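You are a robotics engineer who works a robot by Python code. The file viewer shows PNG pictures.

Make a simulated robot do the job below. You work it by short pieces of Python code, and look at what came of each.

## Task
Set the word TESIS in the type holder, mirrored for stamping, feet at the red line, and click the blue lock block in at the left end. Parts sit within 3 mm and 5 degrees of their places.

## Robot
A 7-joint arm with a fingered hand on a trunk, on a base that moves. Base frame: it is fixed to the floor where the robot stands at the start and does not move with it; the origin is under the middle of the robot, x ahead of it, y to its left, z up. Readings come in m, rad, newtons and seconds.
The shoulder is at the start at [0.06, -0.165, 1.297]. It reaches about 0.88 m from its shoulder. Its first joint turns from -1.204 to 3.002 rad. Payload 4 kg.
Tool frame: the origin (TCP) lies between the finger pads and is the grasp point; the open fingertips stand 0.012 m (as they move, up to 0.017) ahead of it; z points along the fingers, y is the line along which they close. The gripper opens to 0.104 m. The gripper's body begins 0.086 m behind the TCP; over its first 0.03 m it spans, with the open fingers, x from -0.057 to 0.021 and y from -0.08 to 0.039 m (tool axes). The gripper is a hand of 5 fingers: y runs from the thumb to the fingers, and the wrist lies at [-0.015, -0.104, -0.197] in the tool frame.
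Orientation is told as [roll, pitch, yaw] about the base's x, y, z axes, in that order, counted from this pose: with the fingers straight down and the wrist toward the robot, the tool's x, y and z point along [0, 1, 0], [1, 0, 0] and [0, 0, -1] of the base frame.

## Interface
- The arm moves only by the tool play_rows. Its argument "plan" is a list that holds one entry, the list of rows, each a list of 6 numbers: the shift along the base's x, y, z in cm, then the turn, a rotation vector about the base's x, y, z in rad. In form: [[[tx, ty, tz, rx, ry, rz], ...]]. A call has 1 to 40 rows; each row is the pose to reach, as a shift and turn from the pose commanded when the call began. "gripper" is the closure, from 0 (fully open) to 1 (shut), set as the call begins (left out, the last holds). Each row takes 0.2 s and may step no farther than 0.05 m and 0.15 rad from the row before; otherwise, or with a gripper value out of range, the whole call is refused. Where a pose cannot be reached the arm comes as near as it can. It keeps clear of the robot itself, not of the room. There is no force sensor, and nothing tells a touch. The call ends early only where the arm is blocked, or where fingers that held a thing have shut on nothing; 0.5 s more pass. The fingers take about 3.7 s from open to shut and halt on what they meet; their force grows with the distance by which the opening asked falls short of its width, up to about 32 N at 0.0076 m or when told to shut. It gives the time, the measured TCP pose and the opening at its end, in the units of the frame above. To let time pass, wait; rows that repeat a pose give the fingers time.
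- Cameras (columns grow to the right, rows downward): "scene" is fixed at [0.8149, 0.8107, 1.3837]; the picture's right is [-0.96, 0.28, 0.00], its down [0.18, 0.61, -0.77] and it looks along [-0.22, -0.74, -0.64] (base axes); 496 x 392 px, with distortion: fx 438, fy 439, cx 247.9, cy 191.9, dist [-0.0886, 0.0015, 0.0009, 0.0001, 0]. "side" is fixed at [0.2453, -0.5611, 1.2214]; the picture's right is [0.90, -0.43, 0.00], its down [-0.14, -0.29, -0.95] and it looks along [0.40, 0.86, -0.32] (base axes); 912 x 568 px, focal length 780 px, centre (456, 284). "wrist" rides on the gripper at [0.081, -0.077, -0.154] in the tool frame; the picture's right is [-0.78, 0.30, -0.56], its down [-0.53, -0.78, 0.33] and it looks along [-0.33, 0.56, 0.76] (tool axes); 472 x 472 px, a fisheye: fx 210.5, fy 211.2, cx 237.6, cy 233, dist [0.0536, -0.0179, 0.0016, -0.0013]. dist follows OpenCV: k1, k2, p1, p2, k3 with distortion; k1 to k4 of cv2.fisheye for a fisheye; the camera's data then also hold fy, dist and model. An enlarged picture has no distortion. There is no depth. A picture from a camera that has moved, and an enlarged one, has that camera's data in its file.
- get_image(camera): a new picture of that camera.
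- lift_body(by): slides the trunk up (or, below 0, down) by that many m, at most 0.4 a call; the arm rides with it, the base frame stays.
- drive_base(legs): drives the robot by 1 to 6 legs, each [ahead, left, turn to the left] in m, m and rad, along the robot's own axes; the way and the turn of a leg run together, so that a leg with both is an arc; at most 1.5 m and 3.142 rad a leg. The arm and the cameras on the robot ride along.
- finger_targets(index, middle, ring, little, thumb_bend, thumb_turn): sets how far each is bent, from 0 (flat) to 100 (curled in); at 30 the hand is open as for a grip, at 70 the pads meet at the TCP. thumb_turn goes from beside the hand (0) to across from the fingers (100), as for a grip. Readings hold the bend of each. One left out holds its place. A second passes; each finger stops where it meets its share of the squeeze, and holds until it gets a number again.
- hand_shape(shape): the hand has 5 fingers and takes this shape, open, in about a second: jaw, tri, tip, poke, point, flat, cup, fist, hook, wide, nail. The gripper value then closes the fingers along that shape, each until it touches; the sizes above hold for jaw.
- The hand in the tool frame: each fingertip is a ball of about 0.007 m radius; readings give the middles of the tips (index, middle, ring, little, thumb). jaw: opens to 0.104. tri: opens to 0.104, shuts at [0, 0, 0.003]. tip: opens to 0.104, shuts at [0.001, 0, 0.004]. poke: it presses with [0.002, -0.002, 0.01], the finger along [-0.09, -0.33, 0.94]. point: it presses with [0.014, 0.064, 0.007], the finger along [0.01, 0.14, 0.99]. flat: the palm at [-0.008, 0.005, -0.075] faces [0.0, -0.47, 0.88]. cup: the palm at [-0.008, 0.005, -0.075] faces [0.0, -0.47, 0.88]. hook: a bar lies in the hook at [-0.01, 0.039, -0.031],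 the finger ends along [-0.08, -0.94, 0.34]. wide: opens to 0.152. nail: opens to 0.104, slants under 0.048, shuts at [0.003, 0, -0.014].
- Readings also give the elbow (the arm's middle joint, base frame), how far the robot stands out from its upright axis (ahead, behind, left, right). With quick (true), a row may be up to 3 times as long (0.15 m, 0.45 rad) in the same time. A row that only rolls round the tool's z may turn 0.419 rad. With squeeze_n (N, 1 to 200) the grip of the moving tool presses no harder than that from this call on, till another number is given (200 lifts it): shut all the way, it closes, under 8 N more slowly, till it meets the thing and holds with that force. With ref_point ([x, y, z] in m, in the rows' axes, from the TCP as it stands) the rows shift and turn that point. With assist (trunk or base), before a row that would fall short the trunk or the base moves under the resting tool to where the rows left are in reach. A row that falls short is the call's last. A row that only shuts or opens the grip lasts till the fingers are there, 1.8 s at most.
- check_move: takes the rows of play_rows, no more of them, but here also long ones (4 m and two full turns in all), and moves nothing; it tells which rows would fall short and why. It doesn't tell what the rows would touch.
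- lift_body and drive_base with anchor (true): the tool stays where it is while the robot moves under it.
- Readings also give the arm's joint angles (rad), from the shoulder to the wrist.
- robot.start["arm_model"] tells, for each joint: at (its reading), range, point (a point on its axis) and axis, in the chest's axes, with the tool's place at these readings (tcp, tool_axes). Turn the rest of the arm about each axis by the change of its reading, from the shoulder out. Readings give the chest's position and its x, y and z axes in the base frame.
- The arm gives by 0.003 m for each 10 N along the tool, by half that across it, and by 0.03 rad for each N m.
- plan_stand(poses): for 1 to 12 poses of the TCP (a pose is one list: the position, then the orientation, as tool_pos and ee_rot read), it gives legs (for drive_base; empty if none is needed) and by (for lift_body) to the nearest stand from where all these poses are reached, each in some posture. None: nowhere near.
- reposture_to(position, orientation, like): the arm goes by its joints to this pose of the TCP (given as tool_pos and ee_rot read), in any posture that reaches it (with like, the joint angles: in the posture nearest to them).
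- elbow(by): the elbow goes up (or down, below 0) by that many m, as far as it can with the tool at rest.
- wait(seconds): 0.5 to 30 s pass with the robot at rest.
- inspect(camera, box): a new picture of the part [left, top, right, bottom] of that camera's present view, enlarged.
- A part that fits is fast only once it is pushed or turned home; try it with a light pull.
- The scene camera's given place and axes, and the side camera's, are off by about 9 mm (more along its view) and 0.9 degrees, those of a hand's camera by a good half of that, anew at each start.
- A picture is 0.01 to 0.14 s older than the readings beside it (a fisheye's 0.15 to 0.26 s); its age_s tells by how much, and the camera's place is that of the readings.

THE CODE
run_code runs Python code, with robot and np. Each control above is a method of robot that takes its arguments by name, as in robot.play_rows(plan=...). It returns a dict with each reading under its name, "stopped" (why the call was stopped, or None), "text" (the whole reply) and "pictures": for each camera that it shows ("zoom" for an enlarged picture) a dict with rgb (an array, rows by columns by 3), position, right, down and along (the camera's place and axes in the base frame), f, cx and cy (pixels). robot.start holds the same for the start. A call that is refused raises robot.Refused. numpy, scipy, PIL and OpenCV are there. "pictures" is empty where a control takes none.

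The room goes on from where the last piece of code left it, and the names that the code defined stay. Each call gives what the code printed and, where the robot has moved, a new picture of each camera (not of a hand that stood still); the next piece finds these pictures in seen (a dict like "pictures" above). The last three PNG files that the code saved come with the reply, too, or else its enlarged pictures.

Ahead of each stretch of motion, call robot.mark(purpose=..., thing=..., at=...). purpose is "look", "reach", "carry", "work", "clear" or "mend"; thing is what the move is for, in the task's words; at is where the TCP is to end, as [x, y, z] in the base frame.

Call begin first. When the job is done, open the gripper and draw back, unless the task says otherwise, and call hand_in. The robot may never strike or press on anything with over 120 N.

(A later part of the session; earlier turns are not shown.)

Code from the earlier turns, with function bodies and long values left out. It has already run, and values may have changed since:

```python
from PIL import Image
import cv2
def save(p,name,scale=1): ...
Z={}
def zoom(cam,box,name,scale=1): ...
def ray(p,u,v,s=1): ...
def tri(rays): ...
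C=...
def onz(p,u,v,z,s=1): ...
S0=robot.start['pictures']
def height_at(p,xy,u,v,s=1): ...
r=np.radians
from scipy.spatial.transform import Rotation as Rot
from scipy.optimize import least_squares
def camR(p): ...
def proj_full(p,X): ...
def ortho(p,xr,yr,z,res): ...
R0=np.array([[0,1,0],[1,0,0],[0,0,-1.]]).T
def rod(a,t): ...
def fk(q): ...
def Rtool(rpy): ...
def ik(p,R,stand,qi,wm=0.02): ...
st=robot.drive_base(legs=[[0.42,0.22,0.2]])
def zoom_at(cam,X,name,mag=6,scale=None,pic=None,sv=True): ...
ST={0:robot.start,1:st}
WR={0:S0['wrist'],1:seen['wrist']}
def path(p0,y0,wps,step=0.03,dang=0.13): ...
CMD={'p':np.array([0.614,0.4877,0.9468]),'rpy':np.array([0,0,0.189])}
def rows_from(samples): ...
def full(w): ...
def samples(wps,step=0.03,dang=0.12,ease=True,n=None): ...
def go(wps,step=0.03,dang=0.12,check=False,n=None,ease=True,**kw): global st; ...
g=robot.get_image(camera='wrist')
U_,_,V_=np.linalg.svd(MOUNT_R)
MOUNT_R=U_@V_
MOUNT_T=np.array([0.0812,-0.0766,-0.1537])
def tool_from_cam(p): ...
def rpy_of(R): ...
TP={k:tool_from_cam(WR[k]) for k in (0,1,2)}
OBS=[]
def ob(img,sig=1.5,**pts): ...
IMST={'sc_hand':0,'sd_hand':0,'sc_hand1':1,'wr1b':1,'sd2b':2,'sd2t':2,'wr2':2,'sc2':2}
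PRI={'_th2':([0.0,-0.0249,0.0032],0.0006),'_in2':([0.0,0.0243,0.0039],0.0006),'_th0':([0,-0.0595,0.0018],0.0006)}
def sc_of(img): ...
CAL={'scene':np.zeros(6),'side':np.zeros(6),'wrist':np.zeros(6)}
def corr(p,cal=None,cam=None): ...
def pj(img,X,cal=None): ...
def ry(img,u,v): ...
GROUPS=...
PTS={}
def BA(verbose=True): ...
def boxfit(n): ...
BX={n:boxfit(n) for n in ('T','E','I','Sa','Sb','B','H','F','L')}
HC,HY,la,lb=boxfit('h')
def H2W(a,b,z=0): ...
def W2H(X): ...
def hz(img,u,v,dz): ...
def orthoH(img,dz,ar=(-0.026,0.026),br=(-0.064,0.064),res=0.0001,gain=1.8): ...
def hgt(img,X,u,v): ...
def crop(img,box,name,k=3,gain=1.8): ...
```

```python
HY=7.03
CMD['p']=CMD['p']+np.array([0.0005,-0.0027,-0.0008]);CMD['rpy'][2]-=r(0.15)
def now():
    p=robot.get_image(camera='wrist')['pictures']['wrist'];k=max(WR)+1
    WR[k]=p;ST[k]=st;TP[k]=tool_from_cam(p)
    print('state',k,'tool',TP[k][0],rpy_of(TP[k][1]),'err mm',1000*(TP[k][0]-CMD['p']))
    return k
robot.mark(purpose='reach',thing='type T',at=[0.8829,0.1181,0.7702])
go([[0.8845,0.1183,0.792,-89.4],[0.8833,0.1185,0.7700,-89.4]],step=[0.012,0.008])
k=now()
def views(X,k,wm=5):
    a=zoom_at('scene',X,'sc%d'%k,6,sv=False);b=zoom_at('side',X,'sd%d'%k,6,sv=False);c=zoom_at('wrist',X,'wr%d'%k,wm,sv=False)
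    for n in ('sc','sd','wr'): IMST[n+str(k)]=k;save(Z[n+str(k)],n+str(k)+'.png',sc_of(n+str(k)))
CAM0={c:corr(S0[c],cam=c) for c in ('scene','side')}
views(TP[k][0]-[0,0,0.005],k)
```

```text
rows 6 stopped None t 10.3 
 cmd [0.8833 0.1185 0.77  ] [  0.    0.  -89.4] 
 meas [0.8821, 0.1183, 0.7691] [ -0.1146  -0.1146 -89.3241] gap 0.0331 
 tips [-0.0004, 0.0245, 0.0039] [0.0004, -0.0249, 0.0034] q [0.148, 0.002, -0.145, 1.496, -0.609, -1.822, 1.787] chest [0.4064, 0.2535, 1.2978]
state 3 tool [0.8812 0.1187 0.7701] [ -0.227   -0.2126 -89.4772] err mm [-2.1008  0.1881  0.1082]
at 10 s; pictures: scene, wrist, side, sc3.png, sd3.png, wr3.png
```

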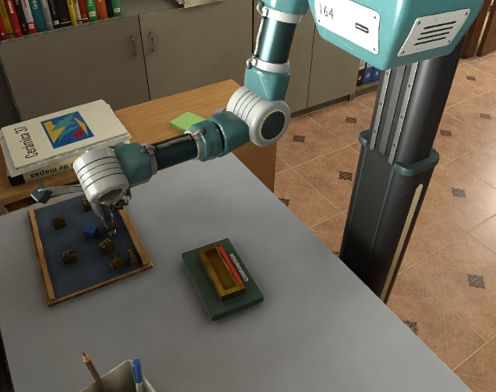

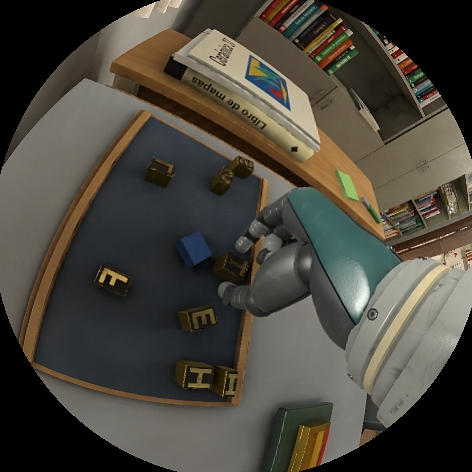

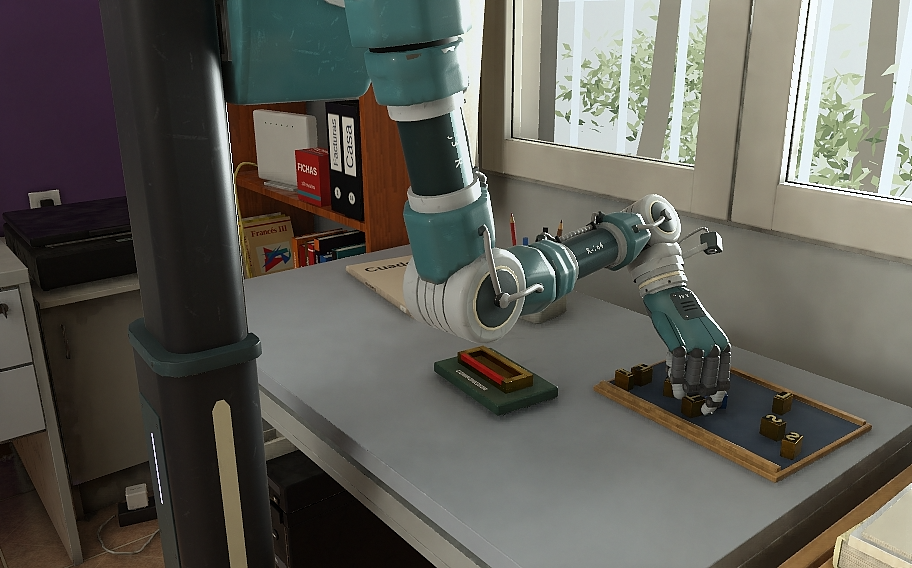

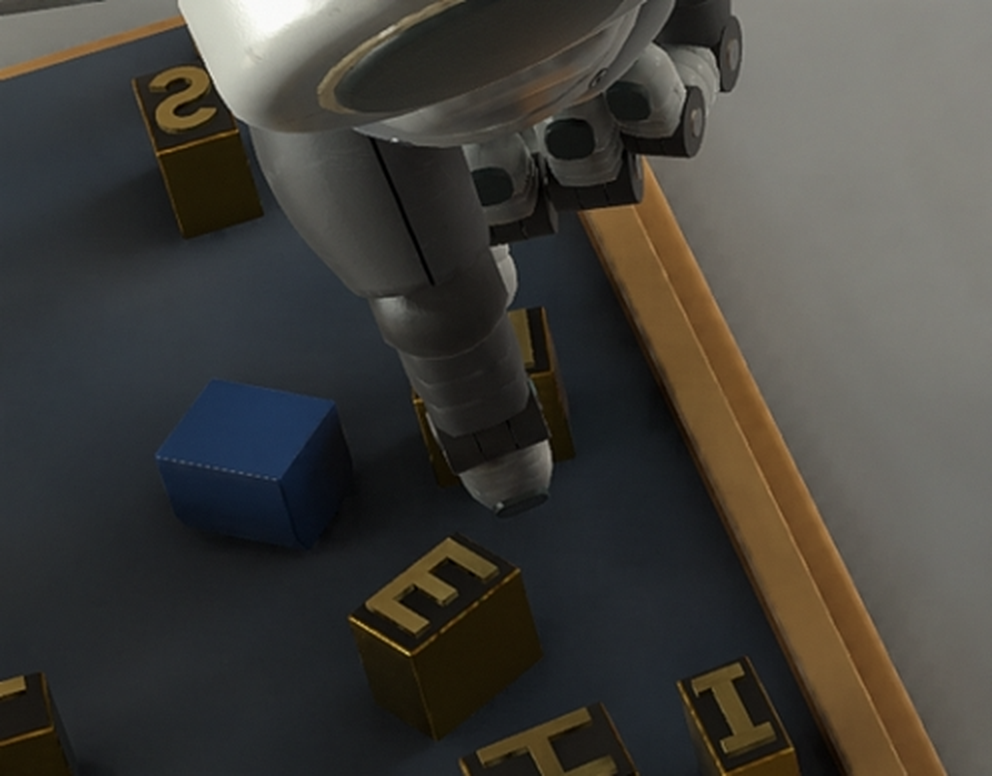

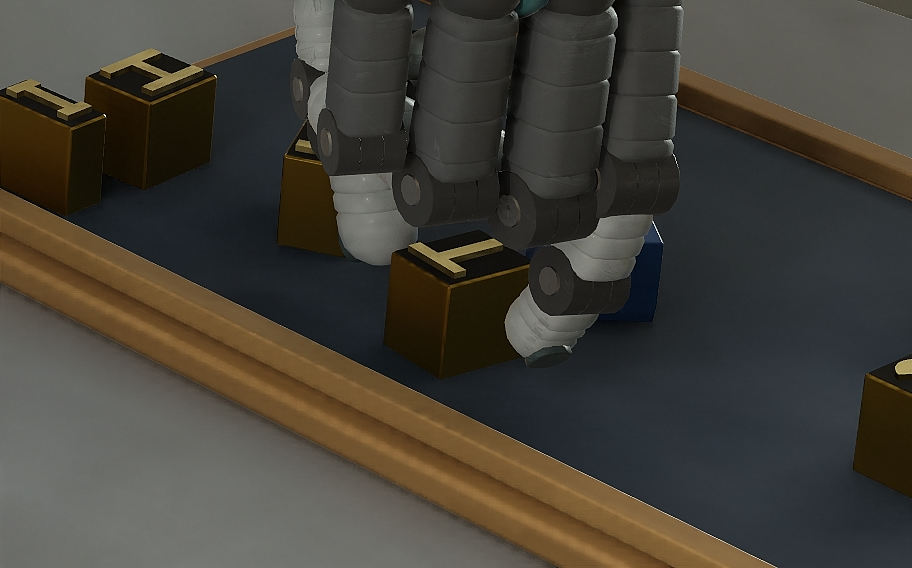

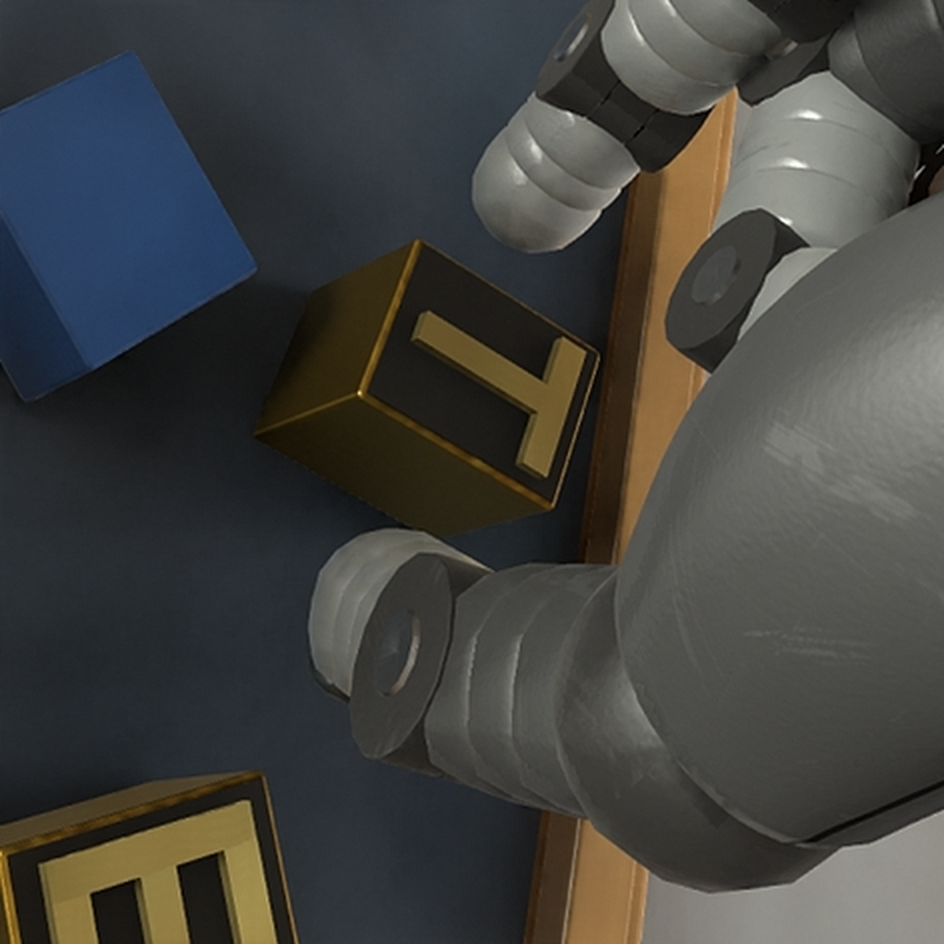

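```python
new=dict(T1=(417,240),T2=(601,354),T3=(554,508),T4=(360,393),B1=(133,52),B2=(257,269),E2=(263,773))
for n,uv in new.items(): print(n,uv,pj('wr3',PTS[n]))
t,R=TP[3]
print(pj('wr3',t+R@PTS['_in2']),pj('wr3',t+R@PTS['_th2']),pj('sd3',t+R@PTS['_in2']),pj('sd3',t+R@PTS['_th2']),pj('sc3',t+R@PTS['_th2']))
ob('wr3',2.5,**new)
OBS[:]=[o for o in OBS if not(o[0]=='hC' and o[1]=='wr0')]
BA()
BX={n:boxfit(n) for n in ('T','E','I','Sa','Sb','B','H','F','L')}
for n,v in BX.items(): print(n,v[0],np.round(v[1:],4))
```

```text
T1 (417, 240) [[417.0317 239.4064]]
T2 (601, 354) [[600.3003 354.2295]]
T3 (554, 508) [[555.1833 506.0713]]
T4 (360, 393) [[362.5548 390.894 ]]
B1 (133, 52) [[132.3744  50.1955]]
B2 (257, 269) [[255.1924 267.4228]]
E2 (263, 773) [[262.1414 773.1654]]
[[539.3747 192.2791]] [[397.619  627.8233]] [[536.9397 324.615 ]] [[374.8013 225.3032]] [[508.0466 462.7643]]
rms 0.4307092842070432
{'scene': array([-0.0011, -0.0057, -0.0137, -0.0063,  0.0274,  0.0171]), 'side': array([-0.0077, -0.0006,  0.0008,  0.0009, -0.0057,  0.0029]), 'wrist': array([ 0.001 ,  0.0015, -0.0048, -0.011 , -0.0033,  0.0077])}
T1 [0.8948 0.1096 0.7704] [0.0005 0.0004 0.0005]
hA [0.7279 0.2533 0.7763] [0.0004 0.0005 0.0006]
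hC [0.6701 0.3656 0.7761] [0.0004 0.0006 0.0006]
Sb1 [ 0.9301 -0.0087  0.7705] [0.0005 0.0005 0.0005]
T [0.8829 0.1181 0.7705] [0.5481 0.0236 0.0172]
E [0.895  0.1745 0.7704] [36.7444  0.0234  0.0154]
I [0.8505 0.2177 0.7705] [11.4159  0.0118  0.0228]
Sa [0.9293 0.0332 0.7705] [9.0286 0.0144 0.0234]
Sb [ 0.9165 -0.0067  0.7705] [22.9079  0.0235  0.0143]
B [0.9233 0.1225 0.7684] [-32.0694   0.0234   0.0197]
H [0.8805 0.2197 0.7704] [12.8745  0.0236  0.0183]
F [0.9688 0.1805 0.7705] [6.6077 0.0238 0.0134]
L [0.9882 0.0743 0.7705] [15.5105  0.0235  0.0126]
at 10 s; pictures: none, as the robot has not moved
```

```python
go([[0.8850,0.1180,0.7700,-89.4]],n=3,gripper=1.0,squeeze_n=10)
k=now();views(TP[k][0]-[0,0,0.005],k)
```

```text
rows 3 stopped None t 12.4 
 cmd [0.885 0.118 0.77 ] [  0.    0.  -89.4] 
 meas [0.8839, 0.1185, 0.7698] [ -0.2292  -0.1146 -89.3241] gap 0.0142 
 tips [-0.0004, 0.0157, 0.0044] [-0.0003, -0.0139, 0.0027] q [0.154, 0.002, -0.143, 1.494, -0.609, -1.824, 1.784] chest [0.4064, 0.2535, 1.2978]
state 4 tool [0.883  0.1193 0.7713] [ -0.1977  -0.1706 -89.5092] err mm [-1.9669  1.3463  1.3099]
at 12 s; pictures: scene, wrist, side, sc4.png, sd4.png, wr4.png
```

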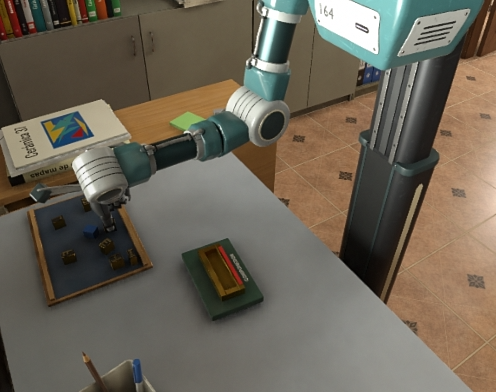

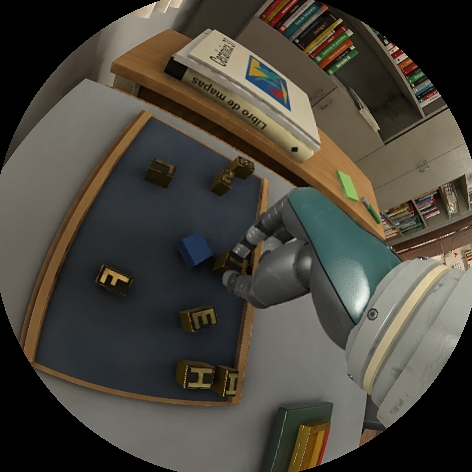

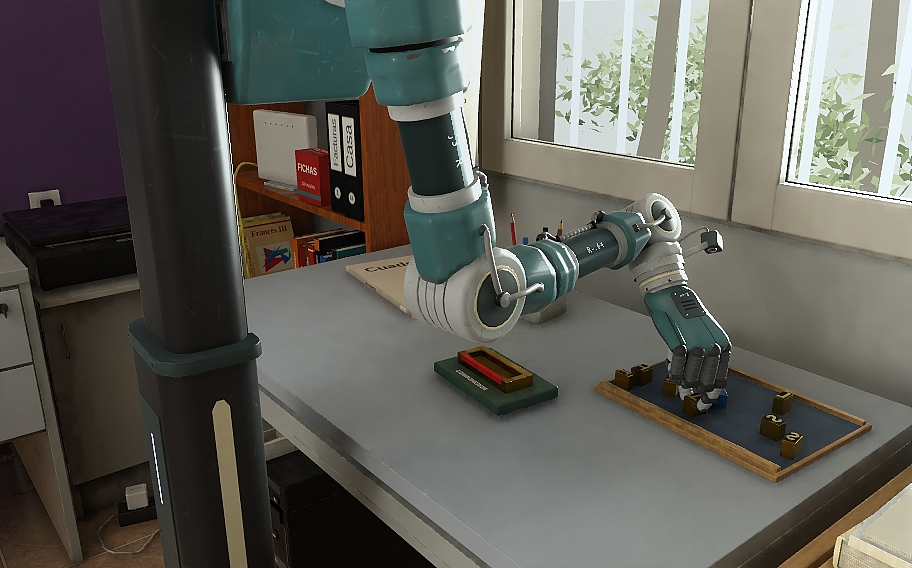

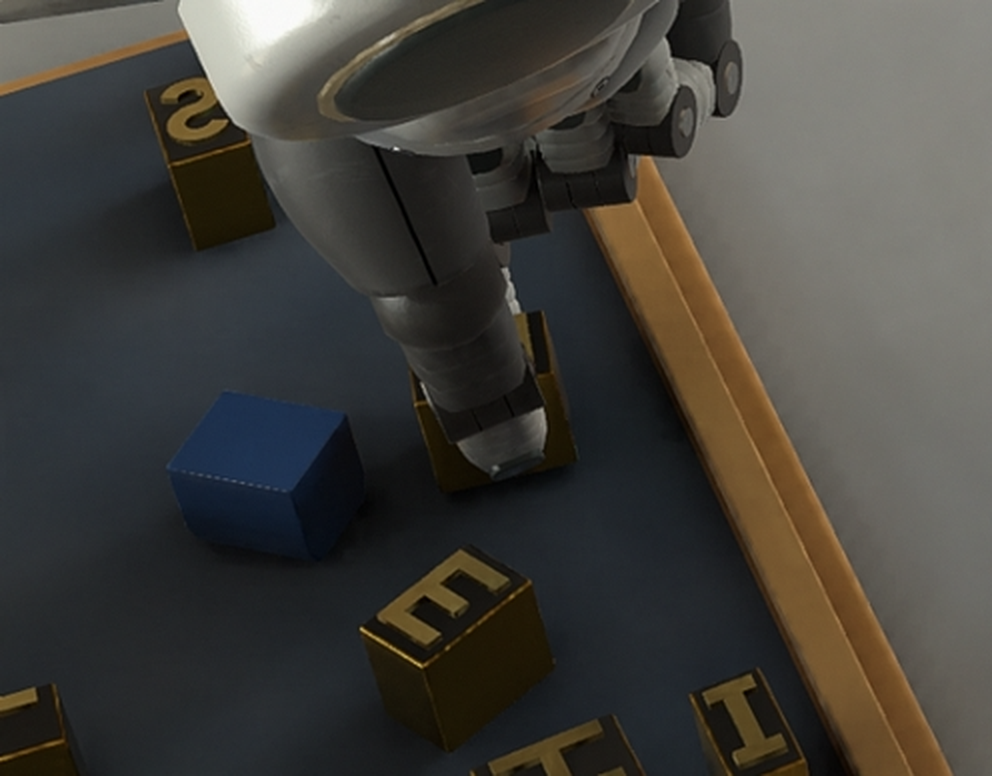

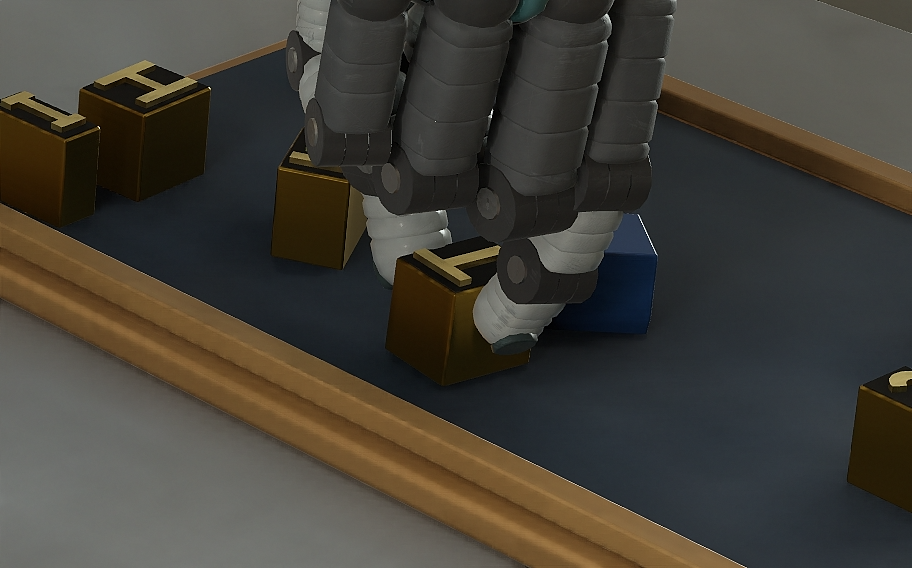

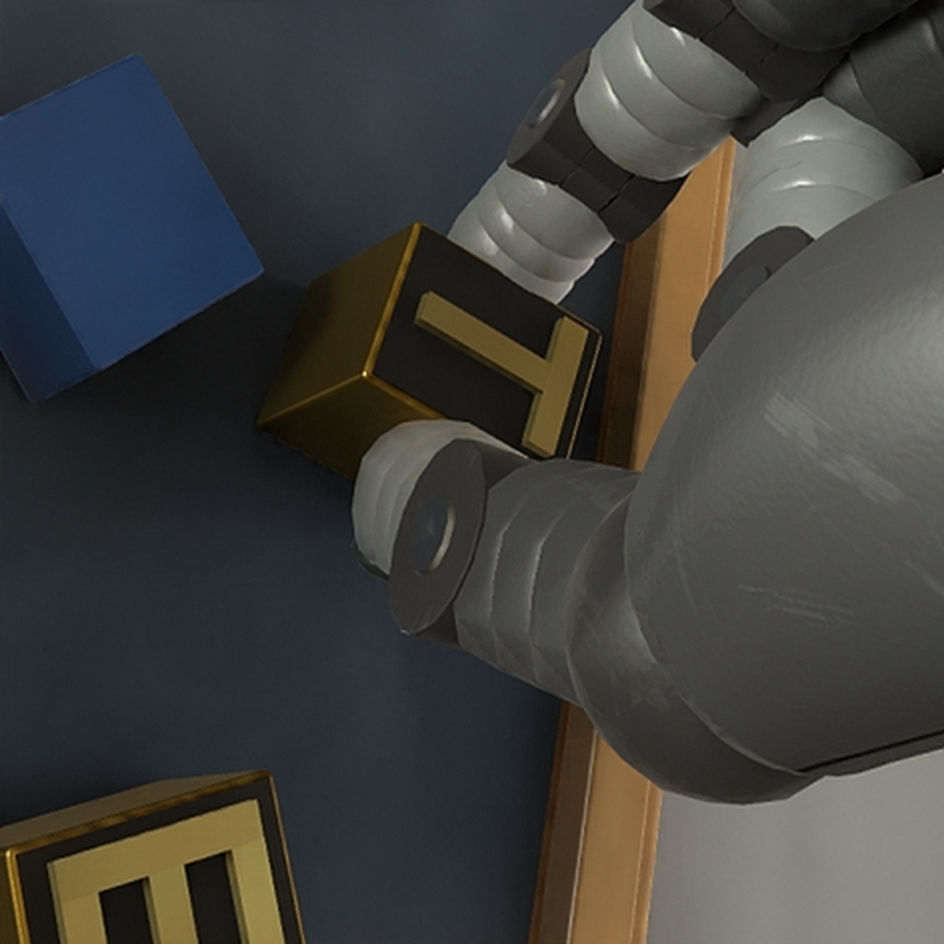

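```python
SG={1:(1,-1),2:(-1,-1),3:(-1,1),4:(1,1)}
DIM={n:(BX[n][2],BX[n][3],0.0215) for n in BX};DIM['B']=(BX['B'][2],BX['B'][3],0.0195)
def corner(n,c):
    la,lb,h=DIM[n];s=SG[int(c[1])]
    return np.array([s[0]*la/2,s[1]*lb/2,0 if c[0]=='t' else -h])
def fitpose(n,obs,c0,R0_):
    def f(x):
        R=Rot.from_rotvec(x[3:]).as_matrix()@R0_
        return np.concatenate([(pj(im,x[:3]+R@corner(n,c))[0]-uv)/(1.5 if im[:2]=='sd' else 2.2) for im,d in obs.items() for c,uv in d.items()]+[x[3:]/0.2])
    s=least_squares(f,np.r_[c0,0,0,0],x_scale=[.001]*3+[.03]*3)
    R=Rot.from_rotvec(s.x[3:]).as_matrix()@R0_
    print(n,'top centre',s.x[:3],'rpy',np.degrees(Rot.from_matrix(R).as_euler('xyz')),'res',np.abs(s.fun).max().round(2))
    return s.x[:3],R
Rz=lambda d:rod([0,0,1],r(d))
c,Rb=fitpose('T',{'wr4':dict(t1=(418,223),t2=(601,334),t4=(365,374),b4=(258,425)),'sd4':dict(t2=(456,292),t3=(398,258),b2=(443,385),b3=(387,349)),'sc4':dict(t2=(543,312),t3=(553,373),t4=(416,404),b3=(577,459),b4=(444,491))},BX['T'][0],Rz(BX['T'][1]))
t,R=TP[4];INH=(R.T@(c-t),R.T@Rb);print(INH)
tg=H2W(0,-0.0492+0.0088+0.002,0);print(tg)
wps=[[0.885,0.118,0.80,-89.4],[0.86,0.135,0.83,-70],[0.72,0.255,0.83,80],[tg[0],tg[1],0.806,97]]
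go(wps,step=[0.012,0.03,0.03,0.015],dang=0.135,check=True)
```

```text
T top centre [0.885  0.1167 0.7716] rpy [1.3771 1.0006 1.1976] res 1.16
(array([ 0.0019,  0.0027, -0.0002]), array([[ 0.9998, -0.012 ,  0.0143],
       [-0.0124, -0.9996,  0.0268],
       [ 0.014 , -0.027 , -0.9995]]))
[0.7038 0.2714 0.7762]
34 every row is in reach
fingertips at the last pose, as now bent (base frame): [[0.701, 0.287, 0.803], [0.712, 0.27, 0.863], [0.727, 0.269, 0.871], [0.739, 0.271, 0.876], [0.704, 0.259, 0.804]]
at 12 s; pictures: scene, wrist, side
```

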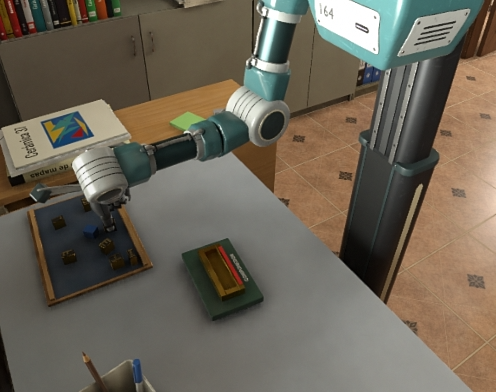

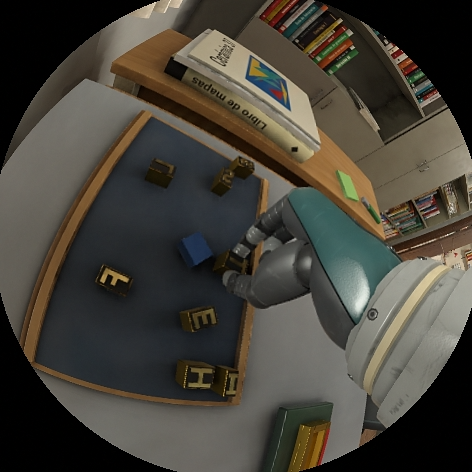

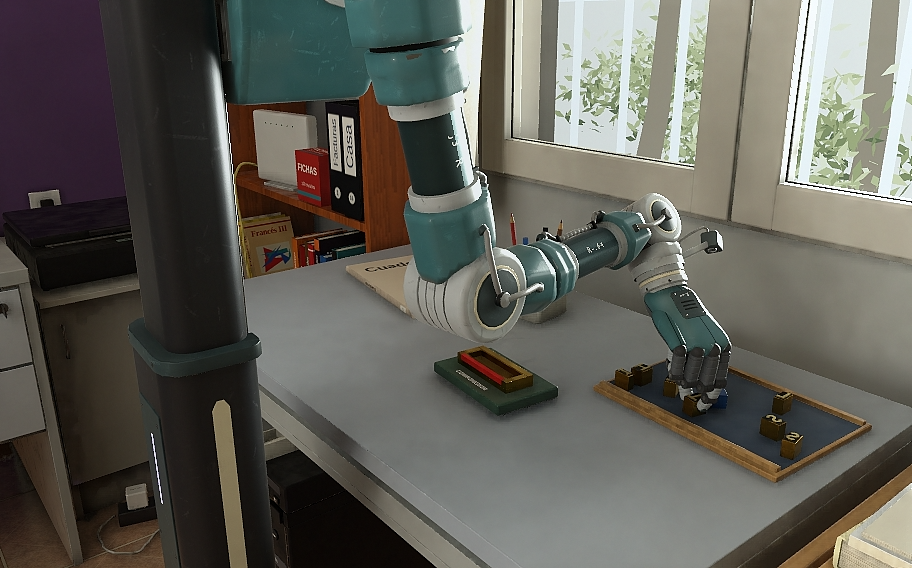

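```python
def toolfor(ctop,Rbox,inh=None):
    inh=inh or INH
    R=Rbox@inh[1].T;t=np.array(ctop)-R@inh[0]
    return list(t)+list(rpy_of(R))
FLOOR=-0.010
tw=toolfor(H2W(0,-0.0492+0.0088+0.0015,0.0215+0.005),Rz(HY+180));print(tw)
robot.mark(purpose='carry',thing='type T',at=[float(x) for x in toolfor(H2W(0,-0.040,0.012),Rz(HY+180))[:3]])
go([[0.885,0.118,0.80,-89.4],[0.86,0.135,0.83,-70],[0.72,0.255,0.83,82],tw],step=[0.012,0.03,0.03,0.012],dang=0.135)
k=now();views(TP[k][0]-[0,0,0.015],k,4)
```

```text
[np.float64(0.7061046677776253), np.float64(0.26845362504672504), np.float64(0.8023882054490247), np.float64(0.819834846855436), np.float64(-1.5351941046601694), np.float64(96.32003542436114)]
rows 37 stopped None t 20.3 
 cmd [0.7061 0.2685 0.8024] [ 0.8198 -1.5352 96.32  ] 
 meas [0.7051, 0.2695, 0.8031] [ 1.0886 -1.6616 96.4861] gap 0.0155 
 tips [-0.0004, 0.0139, 0.0044] [-0.0005, -0.0133, 0.0026] q [0.384, 0.888, -1.19, 2.007, 1.08, -0.749, -0.616] chest [0.4054, 0.2526, 1.2976]
state 5 tool [0.706  0.2693 0.8045] [ 1.0021 -1.8146 96.3844] err mm [-0.1517  0.8428  2.1185]
at 20 s; pictures: scene, wrist, side, sc5.png, sd5.png, wr5.png
```

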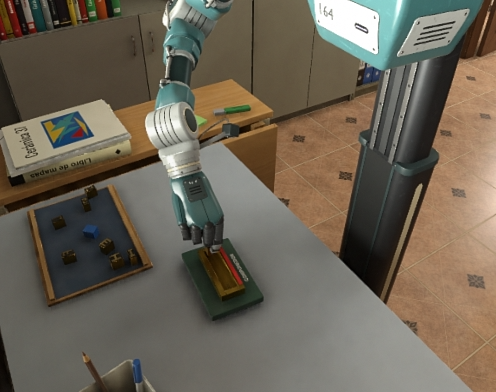

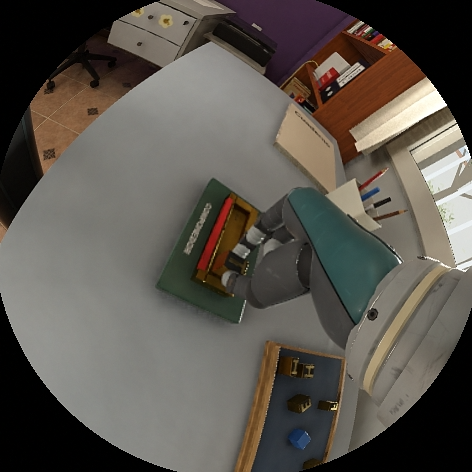

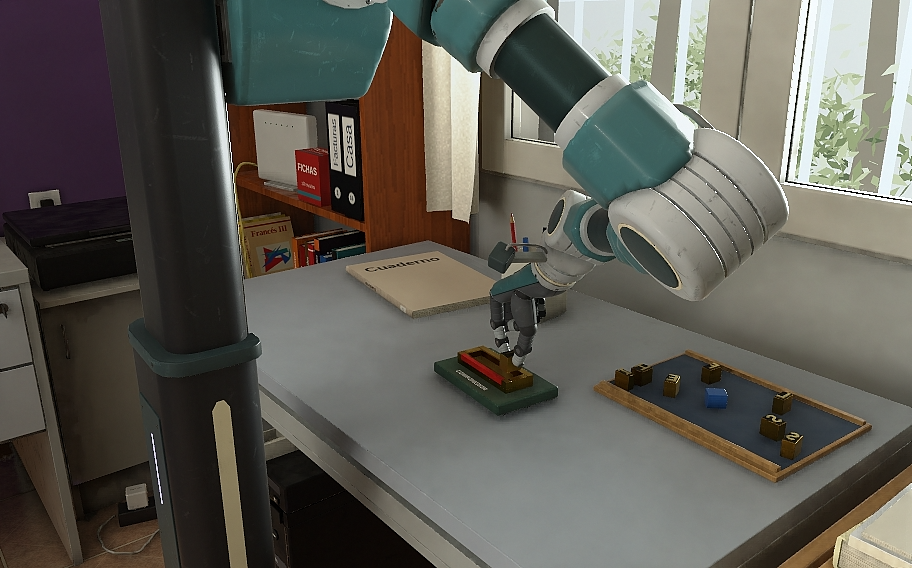

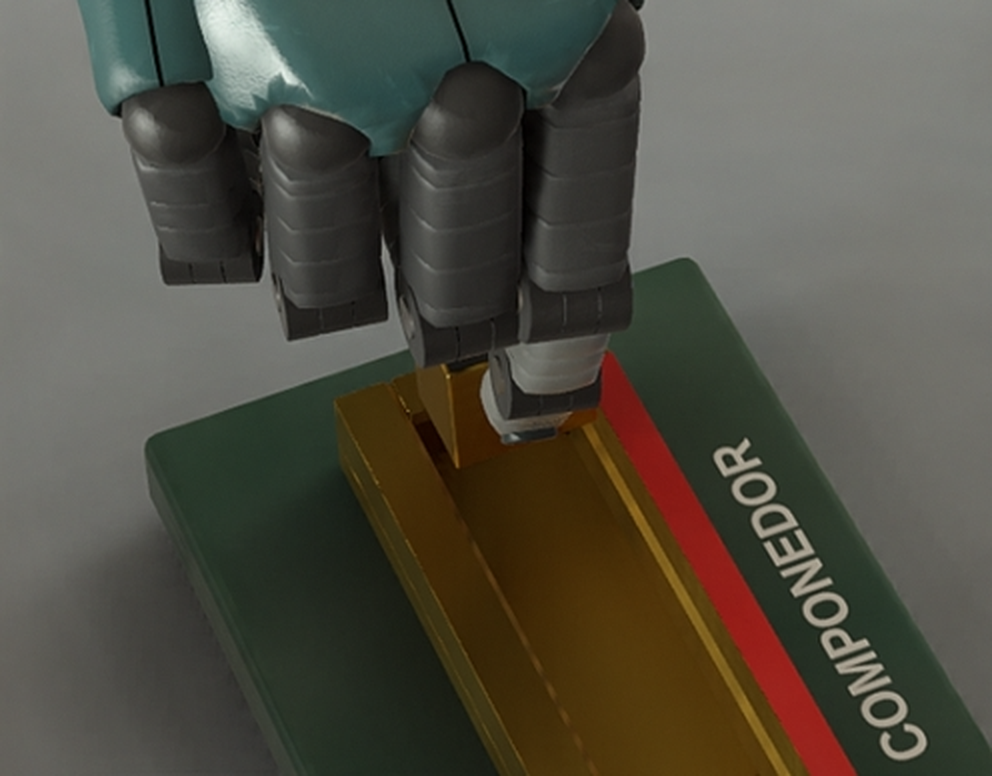

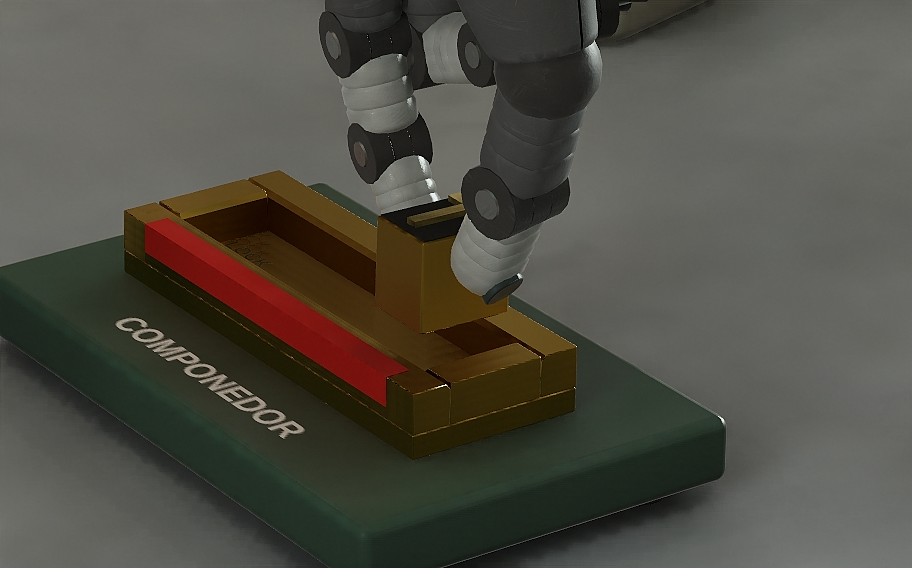

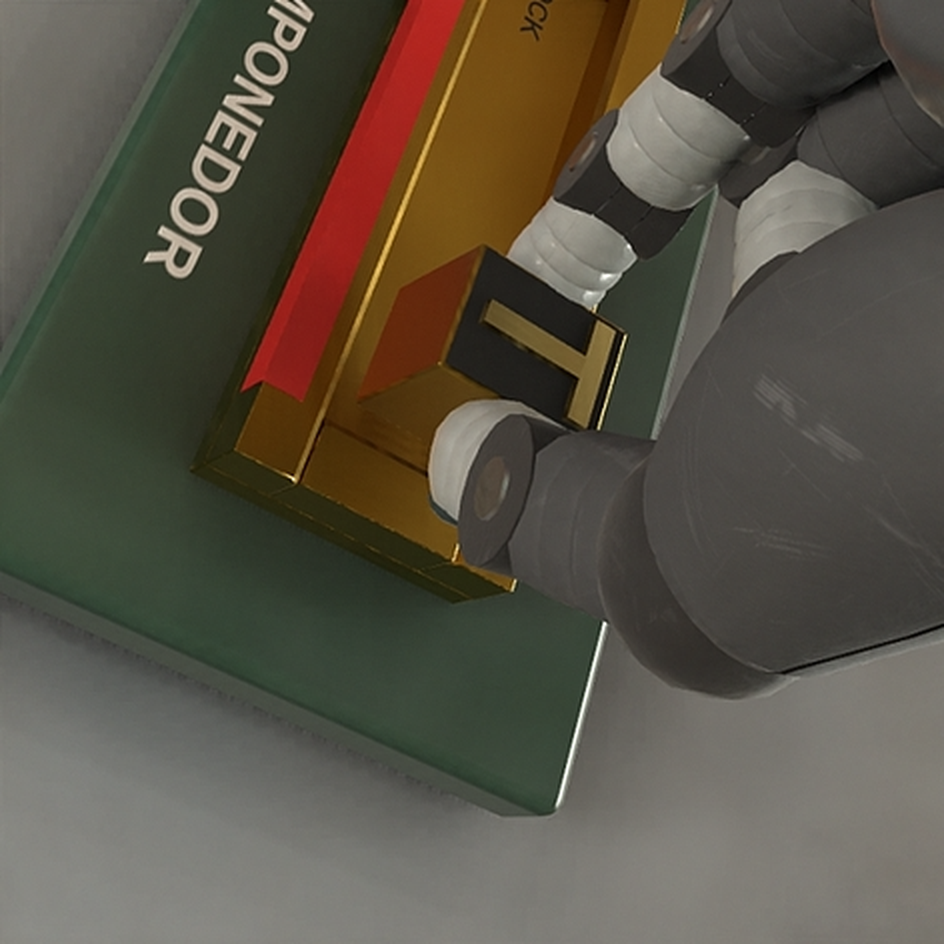

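```python
new=dict(r1=(303,402),r2=(263,381),hB=(235,450),hA=(515,590),hBb=(191,469),hAb=(456,603))
for n,uv in new.items(): print(n,uv,pj('wr5',PTS[n]))
ob('wr5',2.5,**new)
obsT={'wr5':dict(t1=(484,246),t2=(626,335),t4=(442,363),b4=(358,402),b1=(400,291)),'sd5':dict(t1=(378,216),t4=(423,243),b1=(375,304),b4=(421,334),b3=(508,309)),'sc5':dict(t2=(447,372),b2=(458,469))}
c,Rb=fitpose('T',obsT,TP[5][0],Rz(HY+180))
def report(n,c,Rb):
    print('top',1000*W2H(c),'bottom',1000*W2H(c+Rb@[0,0,-DIM[n][2]]),'rpy in holder',np.degrees(Rot.from_matrix(Rz(-HY)@Rb).as_euler('xyz')))
report('T',c,Rb)
t,R=TP[5];print(R.T@(c-t))
zoom_at('wrist',H2W(-0.005,0.04),'wr5b',6);
zoom_at('scene',t+R@PTS['_p1'],'sc5b',6);IMST['sc5b']=5
for n in ('hC','hD','r3','r4'): print(n,pj('wr5b',PTS[n]))
for n in ('_p1','_p2','_p3','_p4'): print(n,pj('sc5b',t+R@PTS[n]))
```

```text
r1 (303, 402) [[299.0175 417.0924]]
r2 (263, 381) [[261.3923 394.8367]]
hB (235, 450) [[238.2071 463.3878]]
hA (515, 590) [[511.3596 605.4132]]
hBb (191, 469) [[194.862  487.4206]]
hAb (456, 603) [[456.6551 616.0864]]
T top centre [0.7036 0.2709 0.805 ] rpy [  -0.42     -0.2622 -173.7819] res 1.53
top [ -0.3121 -38.8735  28.7763] bottom [ -0.4083 -38.7145   7.2771] rpy in holder [ -0.42    -0.2622 179.1881]
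[ 0.0022  0.0018 -0.0004]
hC [[392.5754 218.697 ]]
hD [[703.1964 443.4622]]
r3 [[406.9931 318.0153]]
r4 [[361.7655 282.8065]]
_p1 [[490.6137 383.1249]]
_p2 [[328.9367 432.443 ]]
_p3 [[421.4152 185.813 ]]
_p4 [[260.0625 231.4874]]
at 20 s; pictures: wr5b.png, sc5b.png
```

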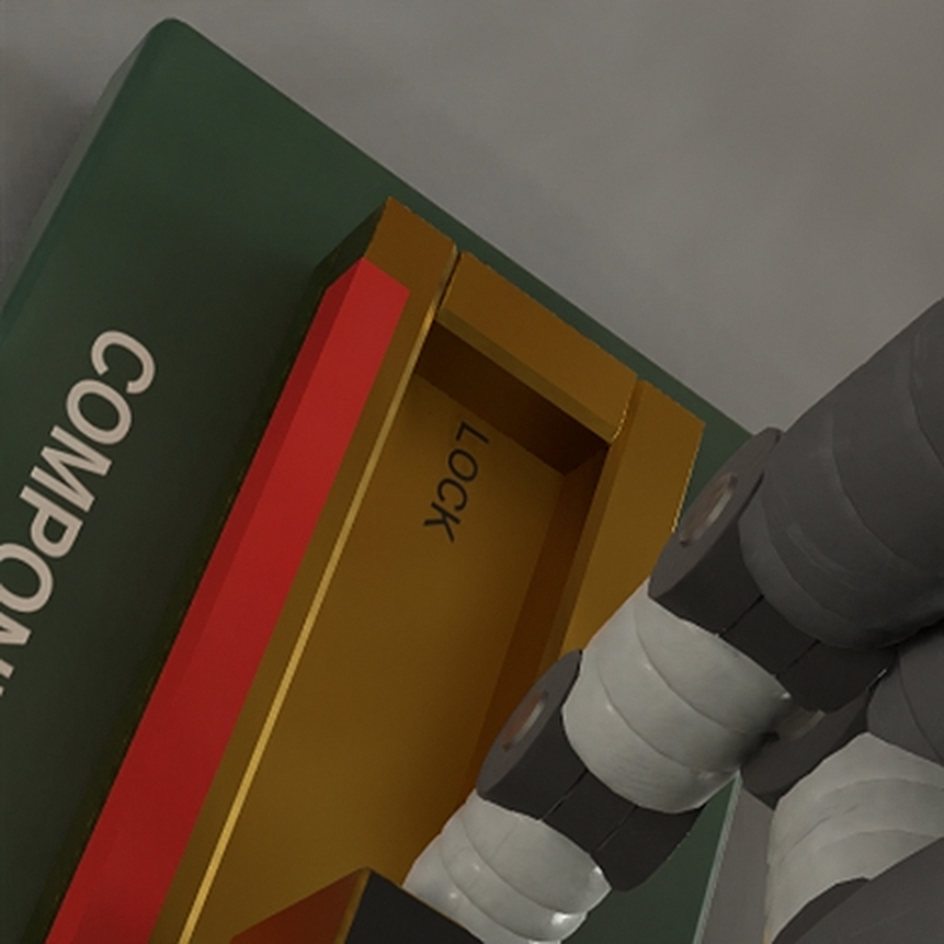

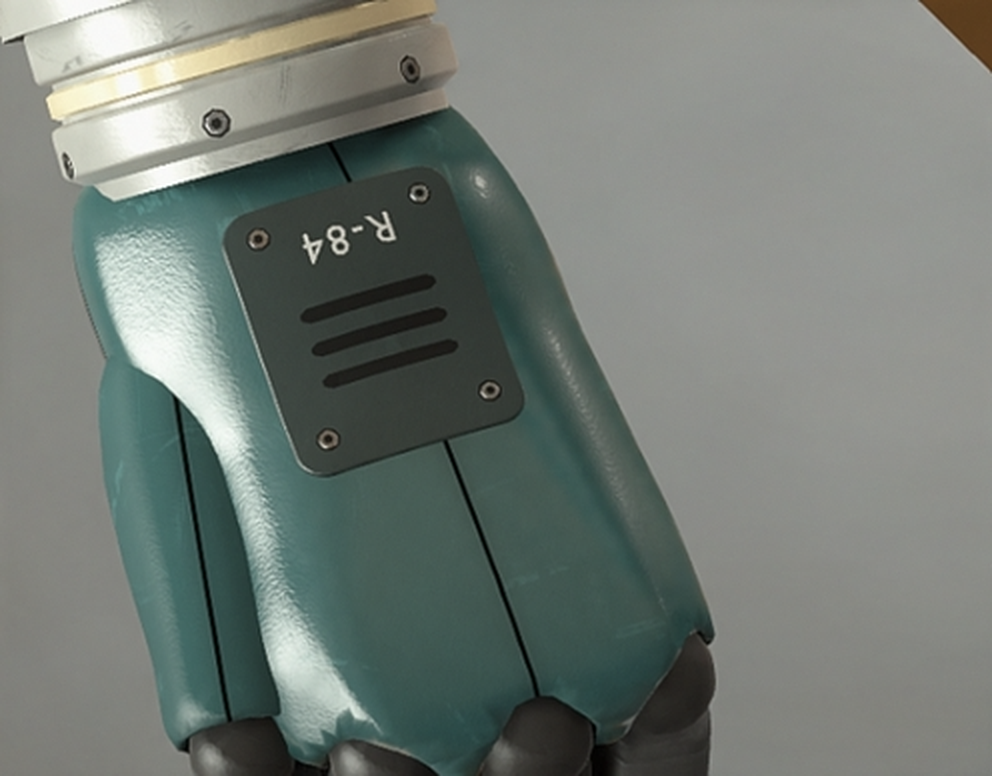

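```python
import re
IMST.update({'wr0':0,'wr_floor':0,'wr1':1,'wr2c':2,'wr2d':2,'wr2e':2,'wr2h':2,'wr5b':5})
ob('wr5b',3,hC=(389,196),hD=(705,424),r3=(409,292),r4=(364,258))
ob('sc5b',1.5,_p1=(489,390),_p2=(328,439),_p3=(419,192),_p4=(258,239))
TP0=dict(TP);DS={k:np.zeros(6) for k in TP}
def tp(k,ds=None):
    d=(ds or DS).get(k,np.zeros(6));return TP0[k][0]+d[:3],Rot.from_rotvec(d[3:]).as_matrix()@TP0[k][1]
def campose(img,cal=None,ds=None):
    p=corr(Z[img],cal)
    if p['cam']=='wrist':
        k=IMST[img];t0,R0_=TP0[k];t,R=tp(k,ds);D=R@R0_.T
        p['position']=t+D@(p['position']-t0)
        for a in ('right','down','along'): p[a]=D@p[a]
    return p
def pj(img,X,cal=None,ds=None): return proj_full(campose(img,cal,ds),X)*sc_of(img)-0.5
def ry(img,u,v):
    s=sc_of(img);return ray(campose(img),(u+0.5)/s,(v+0.5)/s)
def now():
    p=robot.get_image(camera='wrist')['pictures']['wrist'];k=max(WR)+1
    WR[k]=p;ST[k]=st;TP[k]=TP0[k]=tool_from_cam(p);CMDS[k]=(CMD['p'].copy(),CMD['rpy'].copy())
    print('state',k,'tool',TP[k][0],rpy_of(TP[k][1]),'err mm',1000*(TP[k][0]-CMD['p']))
    return k
CMDS={2:(np.array([0.9025,0.1133,0.8142]),None),3:(np.array([0.8833,0.1185,0.77]),None),4:(np.array([0.885,0.118,0.77]),None),5:(CMD['p'].copy(),None)}
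def BA(verbose=True):
    names=sorted({o[0] for o in OBS});idx={n:i for i,n in enumerate(names)}
    ks=sorted({IMST[o[1]] for o in OBS if o[0][0]=='_' or Z[o[1]]['cam']=='wrist'});off=18+6*len(ks)
    for n in names:
        if n not in PTS:
            rs=[]
            for o in OBS:
                if o[0]==n:
                    a,d=ry(o[1],o[2],o[3])
                    if n[0]=='_':
                        t,R=tp(IMST[o[1]]);a=R.T@(a-t);d=R.T@d
                    rs.append((a,d))
            PTS[n]=np.array(PRI[n][0]) if n in PRI else tri(rs)[0]
    x0=np.r_[CAL['scene'],CAL['side'],CAL['wrist'],np.concatenate([DS.get(k,np.zeros(6)) for k in ks]),np.concatenate([PTS[n] for n in names])]
    byimg={}
    for o in OBS: byimg.setdefault(o[1],[]).append(o)
    order=[o for im in byimg for o in byimg[im]]
    def f(x):
        cal={'scene':x[:6],'side':x[6:12],'wrist':x[12:18]};ds={k:x[18+6*i:24+6*i] for i,k in enumerate(ks)};X=x[off:].reshape(-1,3);out=[]
        T={k:tp(k,ds) for k in ks}
        for im,os in byimg.items():
            W=np.array([T[IMST[im]][0]+T[IMST[im]][1]@X[idx[o[0]]] if o[0][0]=='_' else X[idx[o[0]]] for o in os])
            out.append(((pj(im,W,cal,ds)-np.array([o[2:4] for o in os]))/np.array([o[4] for o in os])[:,None]).ravel()*1.5)
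        s=np.array([.006,.006,.012,.011,.011,.011])
        out+= [x[:6]/s,x[6:12]/s,x[12:18]/(0.6*s)]
        for k in ks: out+=[ds[k][:3]/0.0013,ds[k][3:]/0.003,(T[k][0]-ST[k]['tool_pos'])/0.001]
        for G in GROUPS:
            z=np.array([X[idx[n],2] for n in G if n in idx]);out.append((z-z.mean())/0.0002)
        for n,(v,sg) in PRI.items(): out.append((X[idx[n]]-v)/sg)
        return np.concatenate(out)
    s=least_squares(f,x0,loss='soft_l1',f_scale=1.5,x_scale=0.001,max_nfev=25)
    x=s.x;CAL.update(scene=x[:6],side=x[6:12],wrist=x[12:18])
    for i,k in enumerate(ks): DS[k]=x[18+6*i:24+6*i];TP[k]=tp(k)
    for n in names: PTS[n]=x[off:].reshape(-1,3)[idx[n]]
    e=f(x)[:2*len(order)].reshape(-1,2)
    if verbose:
        print('rms',np.sqrt((e**2).mean()));print(CAL)
        for o,ee in zip(order,e):
            if np.abs(ee).max()>2.2: print('  out',o,ee)
        for k in ks: print(k,DS[k]*1000,'vs toolpos',1000*(TP[k][0]-ST[k]['tool_pos']),'vs cmd',1000*(TP[k][0]-CMDS[k][0]) if k in CMDS else '')
for im,d in obsT.items(): ob(im,2.5,**{'T5'+c:uv for c,uv in d.items() if c in ('t1','t4','b1','b4','t2')})
BA()
def upd():
    global HC,HY
    PTS.update(h1=PTS['hA'],h2=PTS['hB'],h3=PTS['hC'],h4=PTS['hD'])
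    HC,hy,la,lb=boxfit('h');d=(PTS['r3']+PTS['r4']-PTS['r1']-PTS['r2']);print(HC,hy,la,lb,'red',np.degrees(np.arctan2(-d[0],d[1])))
    for n in BX: BX[n]=boxfit(n);print(n,BX[n][0],np.round(BX[n][1:],4))
upd()
c,Rb=fitpose('T',obsT,TP[5][0],Rz(HY+180));report('T',c,Rb)
```

```text
rms 0.6448495014702944
{'scene': array([ 0.0003, -0.0068, -0.0141, -0.0078,  0.0265,  0.0145]), 'side': array([-0.0043, -0.002 ,  0.0006, -0.0008, -0.0094,  0.0041]), 'wrist': array([ 0.0008,  0.0019, -0.0048, -0.013 , -0.0024,  0.0038])}
  out ('hBb', 'sd_hold', 517, 363, 1.5) [-2.2506  0.0292]
  out ('T5t1', 'sd5', 378, 216, 2.5) [2.3285 0.0197]
  out ('T5b1', 'sd5', 375, 304, 2.5) [2.639  0.0228]
0 [ 0.3733  0.2093  0.5358 -0.2605 -1.6814  0.62  ] vs toolpos [0.1733 0.3093 0.3358] vs cmd 
1 [-1.0466  0.8889  0.8404 -0.3787  1.59   -0.9914] vs toolpos [-0.586  -1.7866  0.054 ] vs cmd 
2 [ 0.2474 -0.0133 -0.7579 -0.1319 -3.9319  0.9056] vs toolpos [ 0.5661  0.177  -0.0911] vs cmd [-0.4339 -0.623   2.1089]
3 [ 0.3919  0.0916 -0.4834  0.1287 -0.1725 -0.0364] vs toolpos [-0.5088  0.4797  0.5248] vs cmd [-1.7088  0.2797 -0.3752]
5 [-0.2663 -0.1725 -1.718  -1.5106 -2.8748 -1.8622] vs toolpos [ 0.5867 -0.3761 -0.3114] vs cmd [-0.4179  0.6703  0.4004]
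[0.6982 0.3096 0.7756] 7.1118959012460214 0.04399959235886311 0.11798215547823901 red 7.072910734201811
T [0.8827 0.1186 0.7696] [0.6984 0.0236 0.0172]
E [0.8946 0.1751 0.7695] [36.9395  0.0234  0.0155]
I [0.8499 0.2182 0.7696] [11.5965  0.0118  0.0229]
Sa [0.9293 0.034  0.7695] [9.2179 0.0144 0.0234]
Sb [ 0.9166 -0.006   0.7695] [23.0358  0.0235  0.0143]
B [0.9231 0.1232 0.7674] [-31.8486   0.0235   0.0197]
H [0.8799 0.2203 0.7695] [13.0272  0.0236  0.0183]
F [0.9684 0.1813 0.7695] [6.6746 0.0239 0.0134]
L [0.9881 0.0751 0.7695] [15.6221  0.0235  0.0126]
T top centre [0.7032 0.2699 0.8045] rpy [  -0.3693   -1.1948 -172.814 ] res 2.32
top [  0.082  -40.0208  28.9213] bottom [ -0.3667 -39.8834   7.4264] rpy in holder [  -0.3693   -1.1948 -179.844 ]
at 20 s; pictures: none, as the robot has not moved
```

```python
HY=7.1
def rel(da,db,dz,drpy=(0,0,0)):
    p=CMD['p']+Rz(HY)@np.array([da,db,dz])/1000
    return list(p)+list(np.degrees(CMD['rpy'])+np.array(drpy))
go([rel(0.3,0.9,-5),rel(0.2,0.9,-16.4)],step=[0.003,0.003])
k=now();views(TP[k][0]-[0,0,0.008],k,4)
```

```text
rows 6 stopped None t 21.8 
 cmd [0.7062 0.2694 0.786 ] [ 0.8198 -1.5352 96.32  ] 
 meas [0.7054, 0.2716, 0.789] [ 0.974  -1.6043 96.5434] gap 0.0153 
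 tips [-0.0004, 0.0139, 0.0044] [-0.0005, -0.0133, 0.0026] q [0.372, 0.867, -1.201, 1.963, 1.075, -0.726, -0.642] chest [0.4051, 0.2526, 1.2977]
state 6 tool [0.7047 0.2692 0.7884] [ 1.0004 -1.7539 96.4654] err mm [-1.4429 -0.1379  2.4345]
at 22 s; pictures: scene, wrist, side, sc6.png, sd6.png, wr6.png
```

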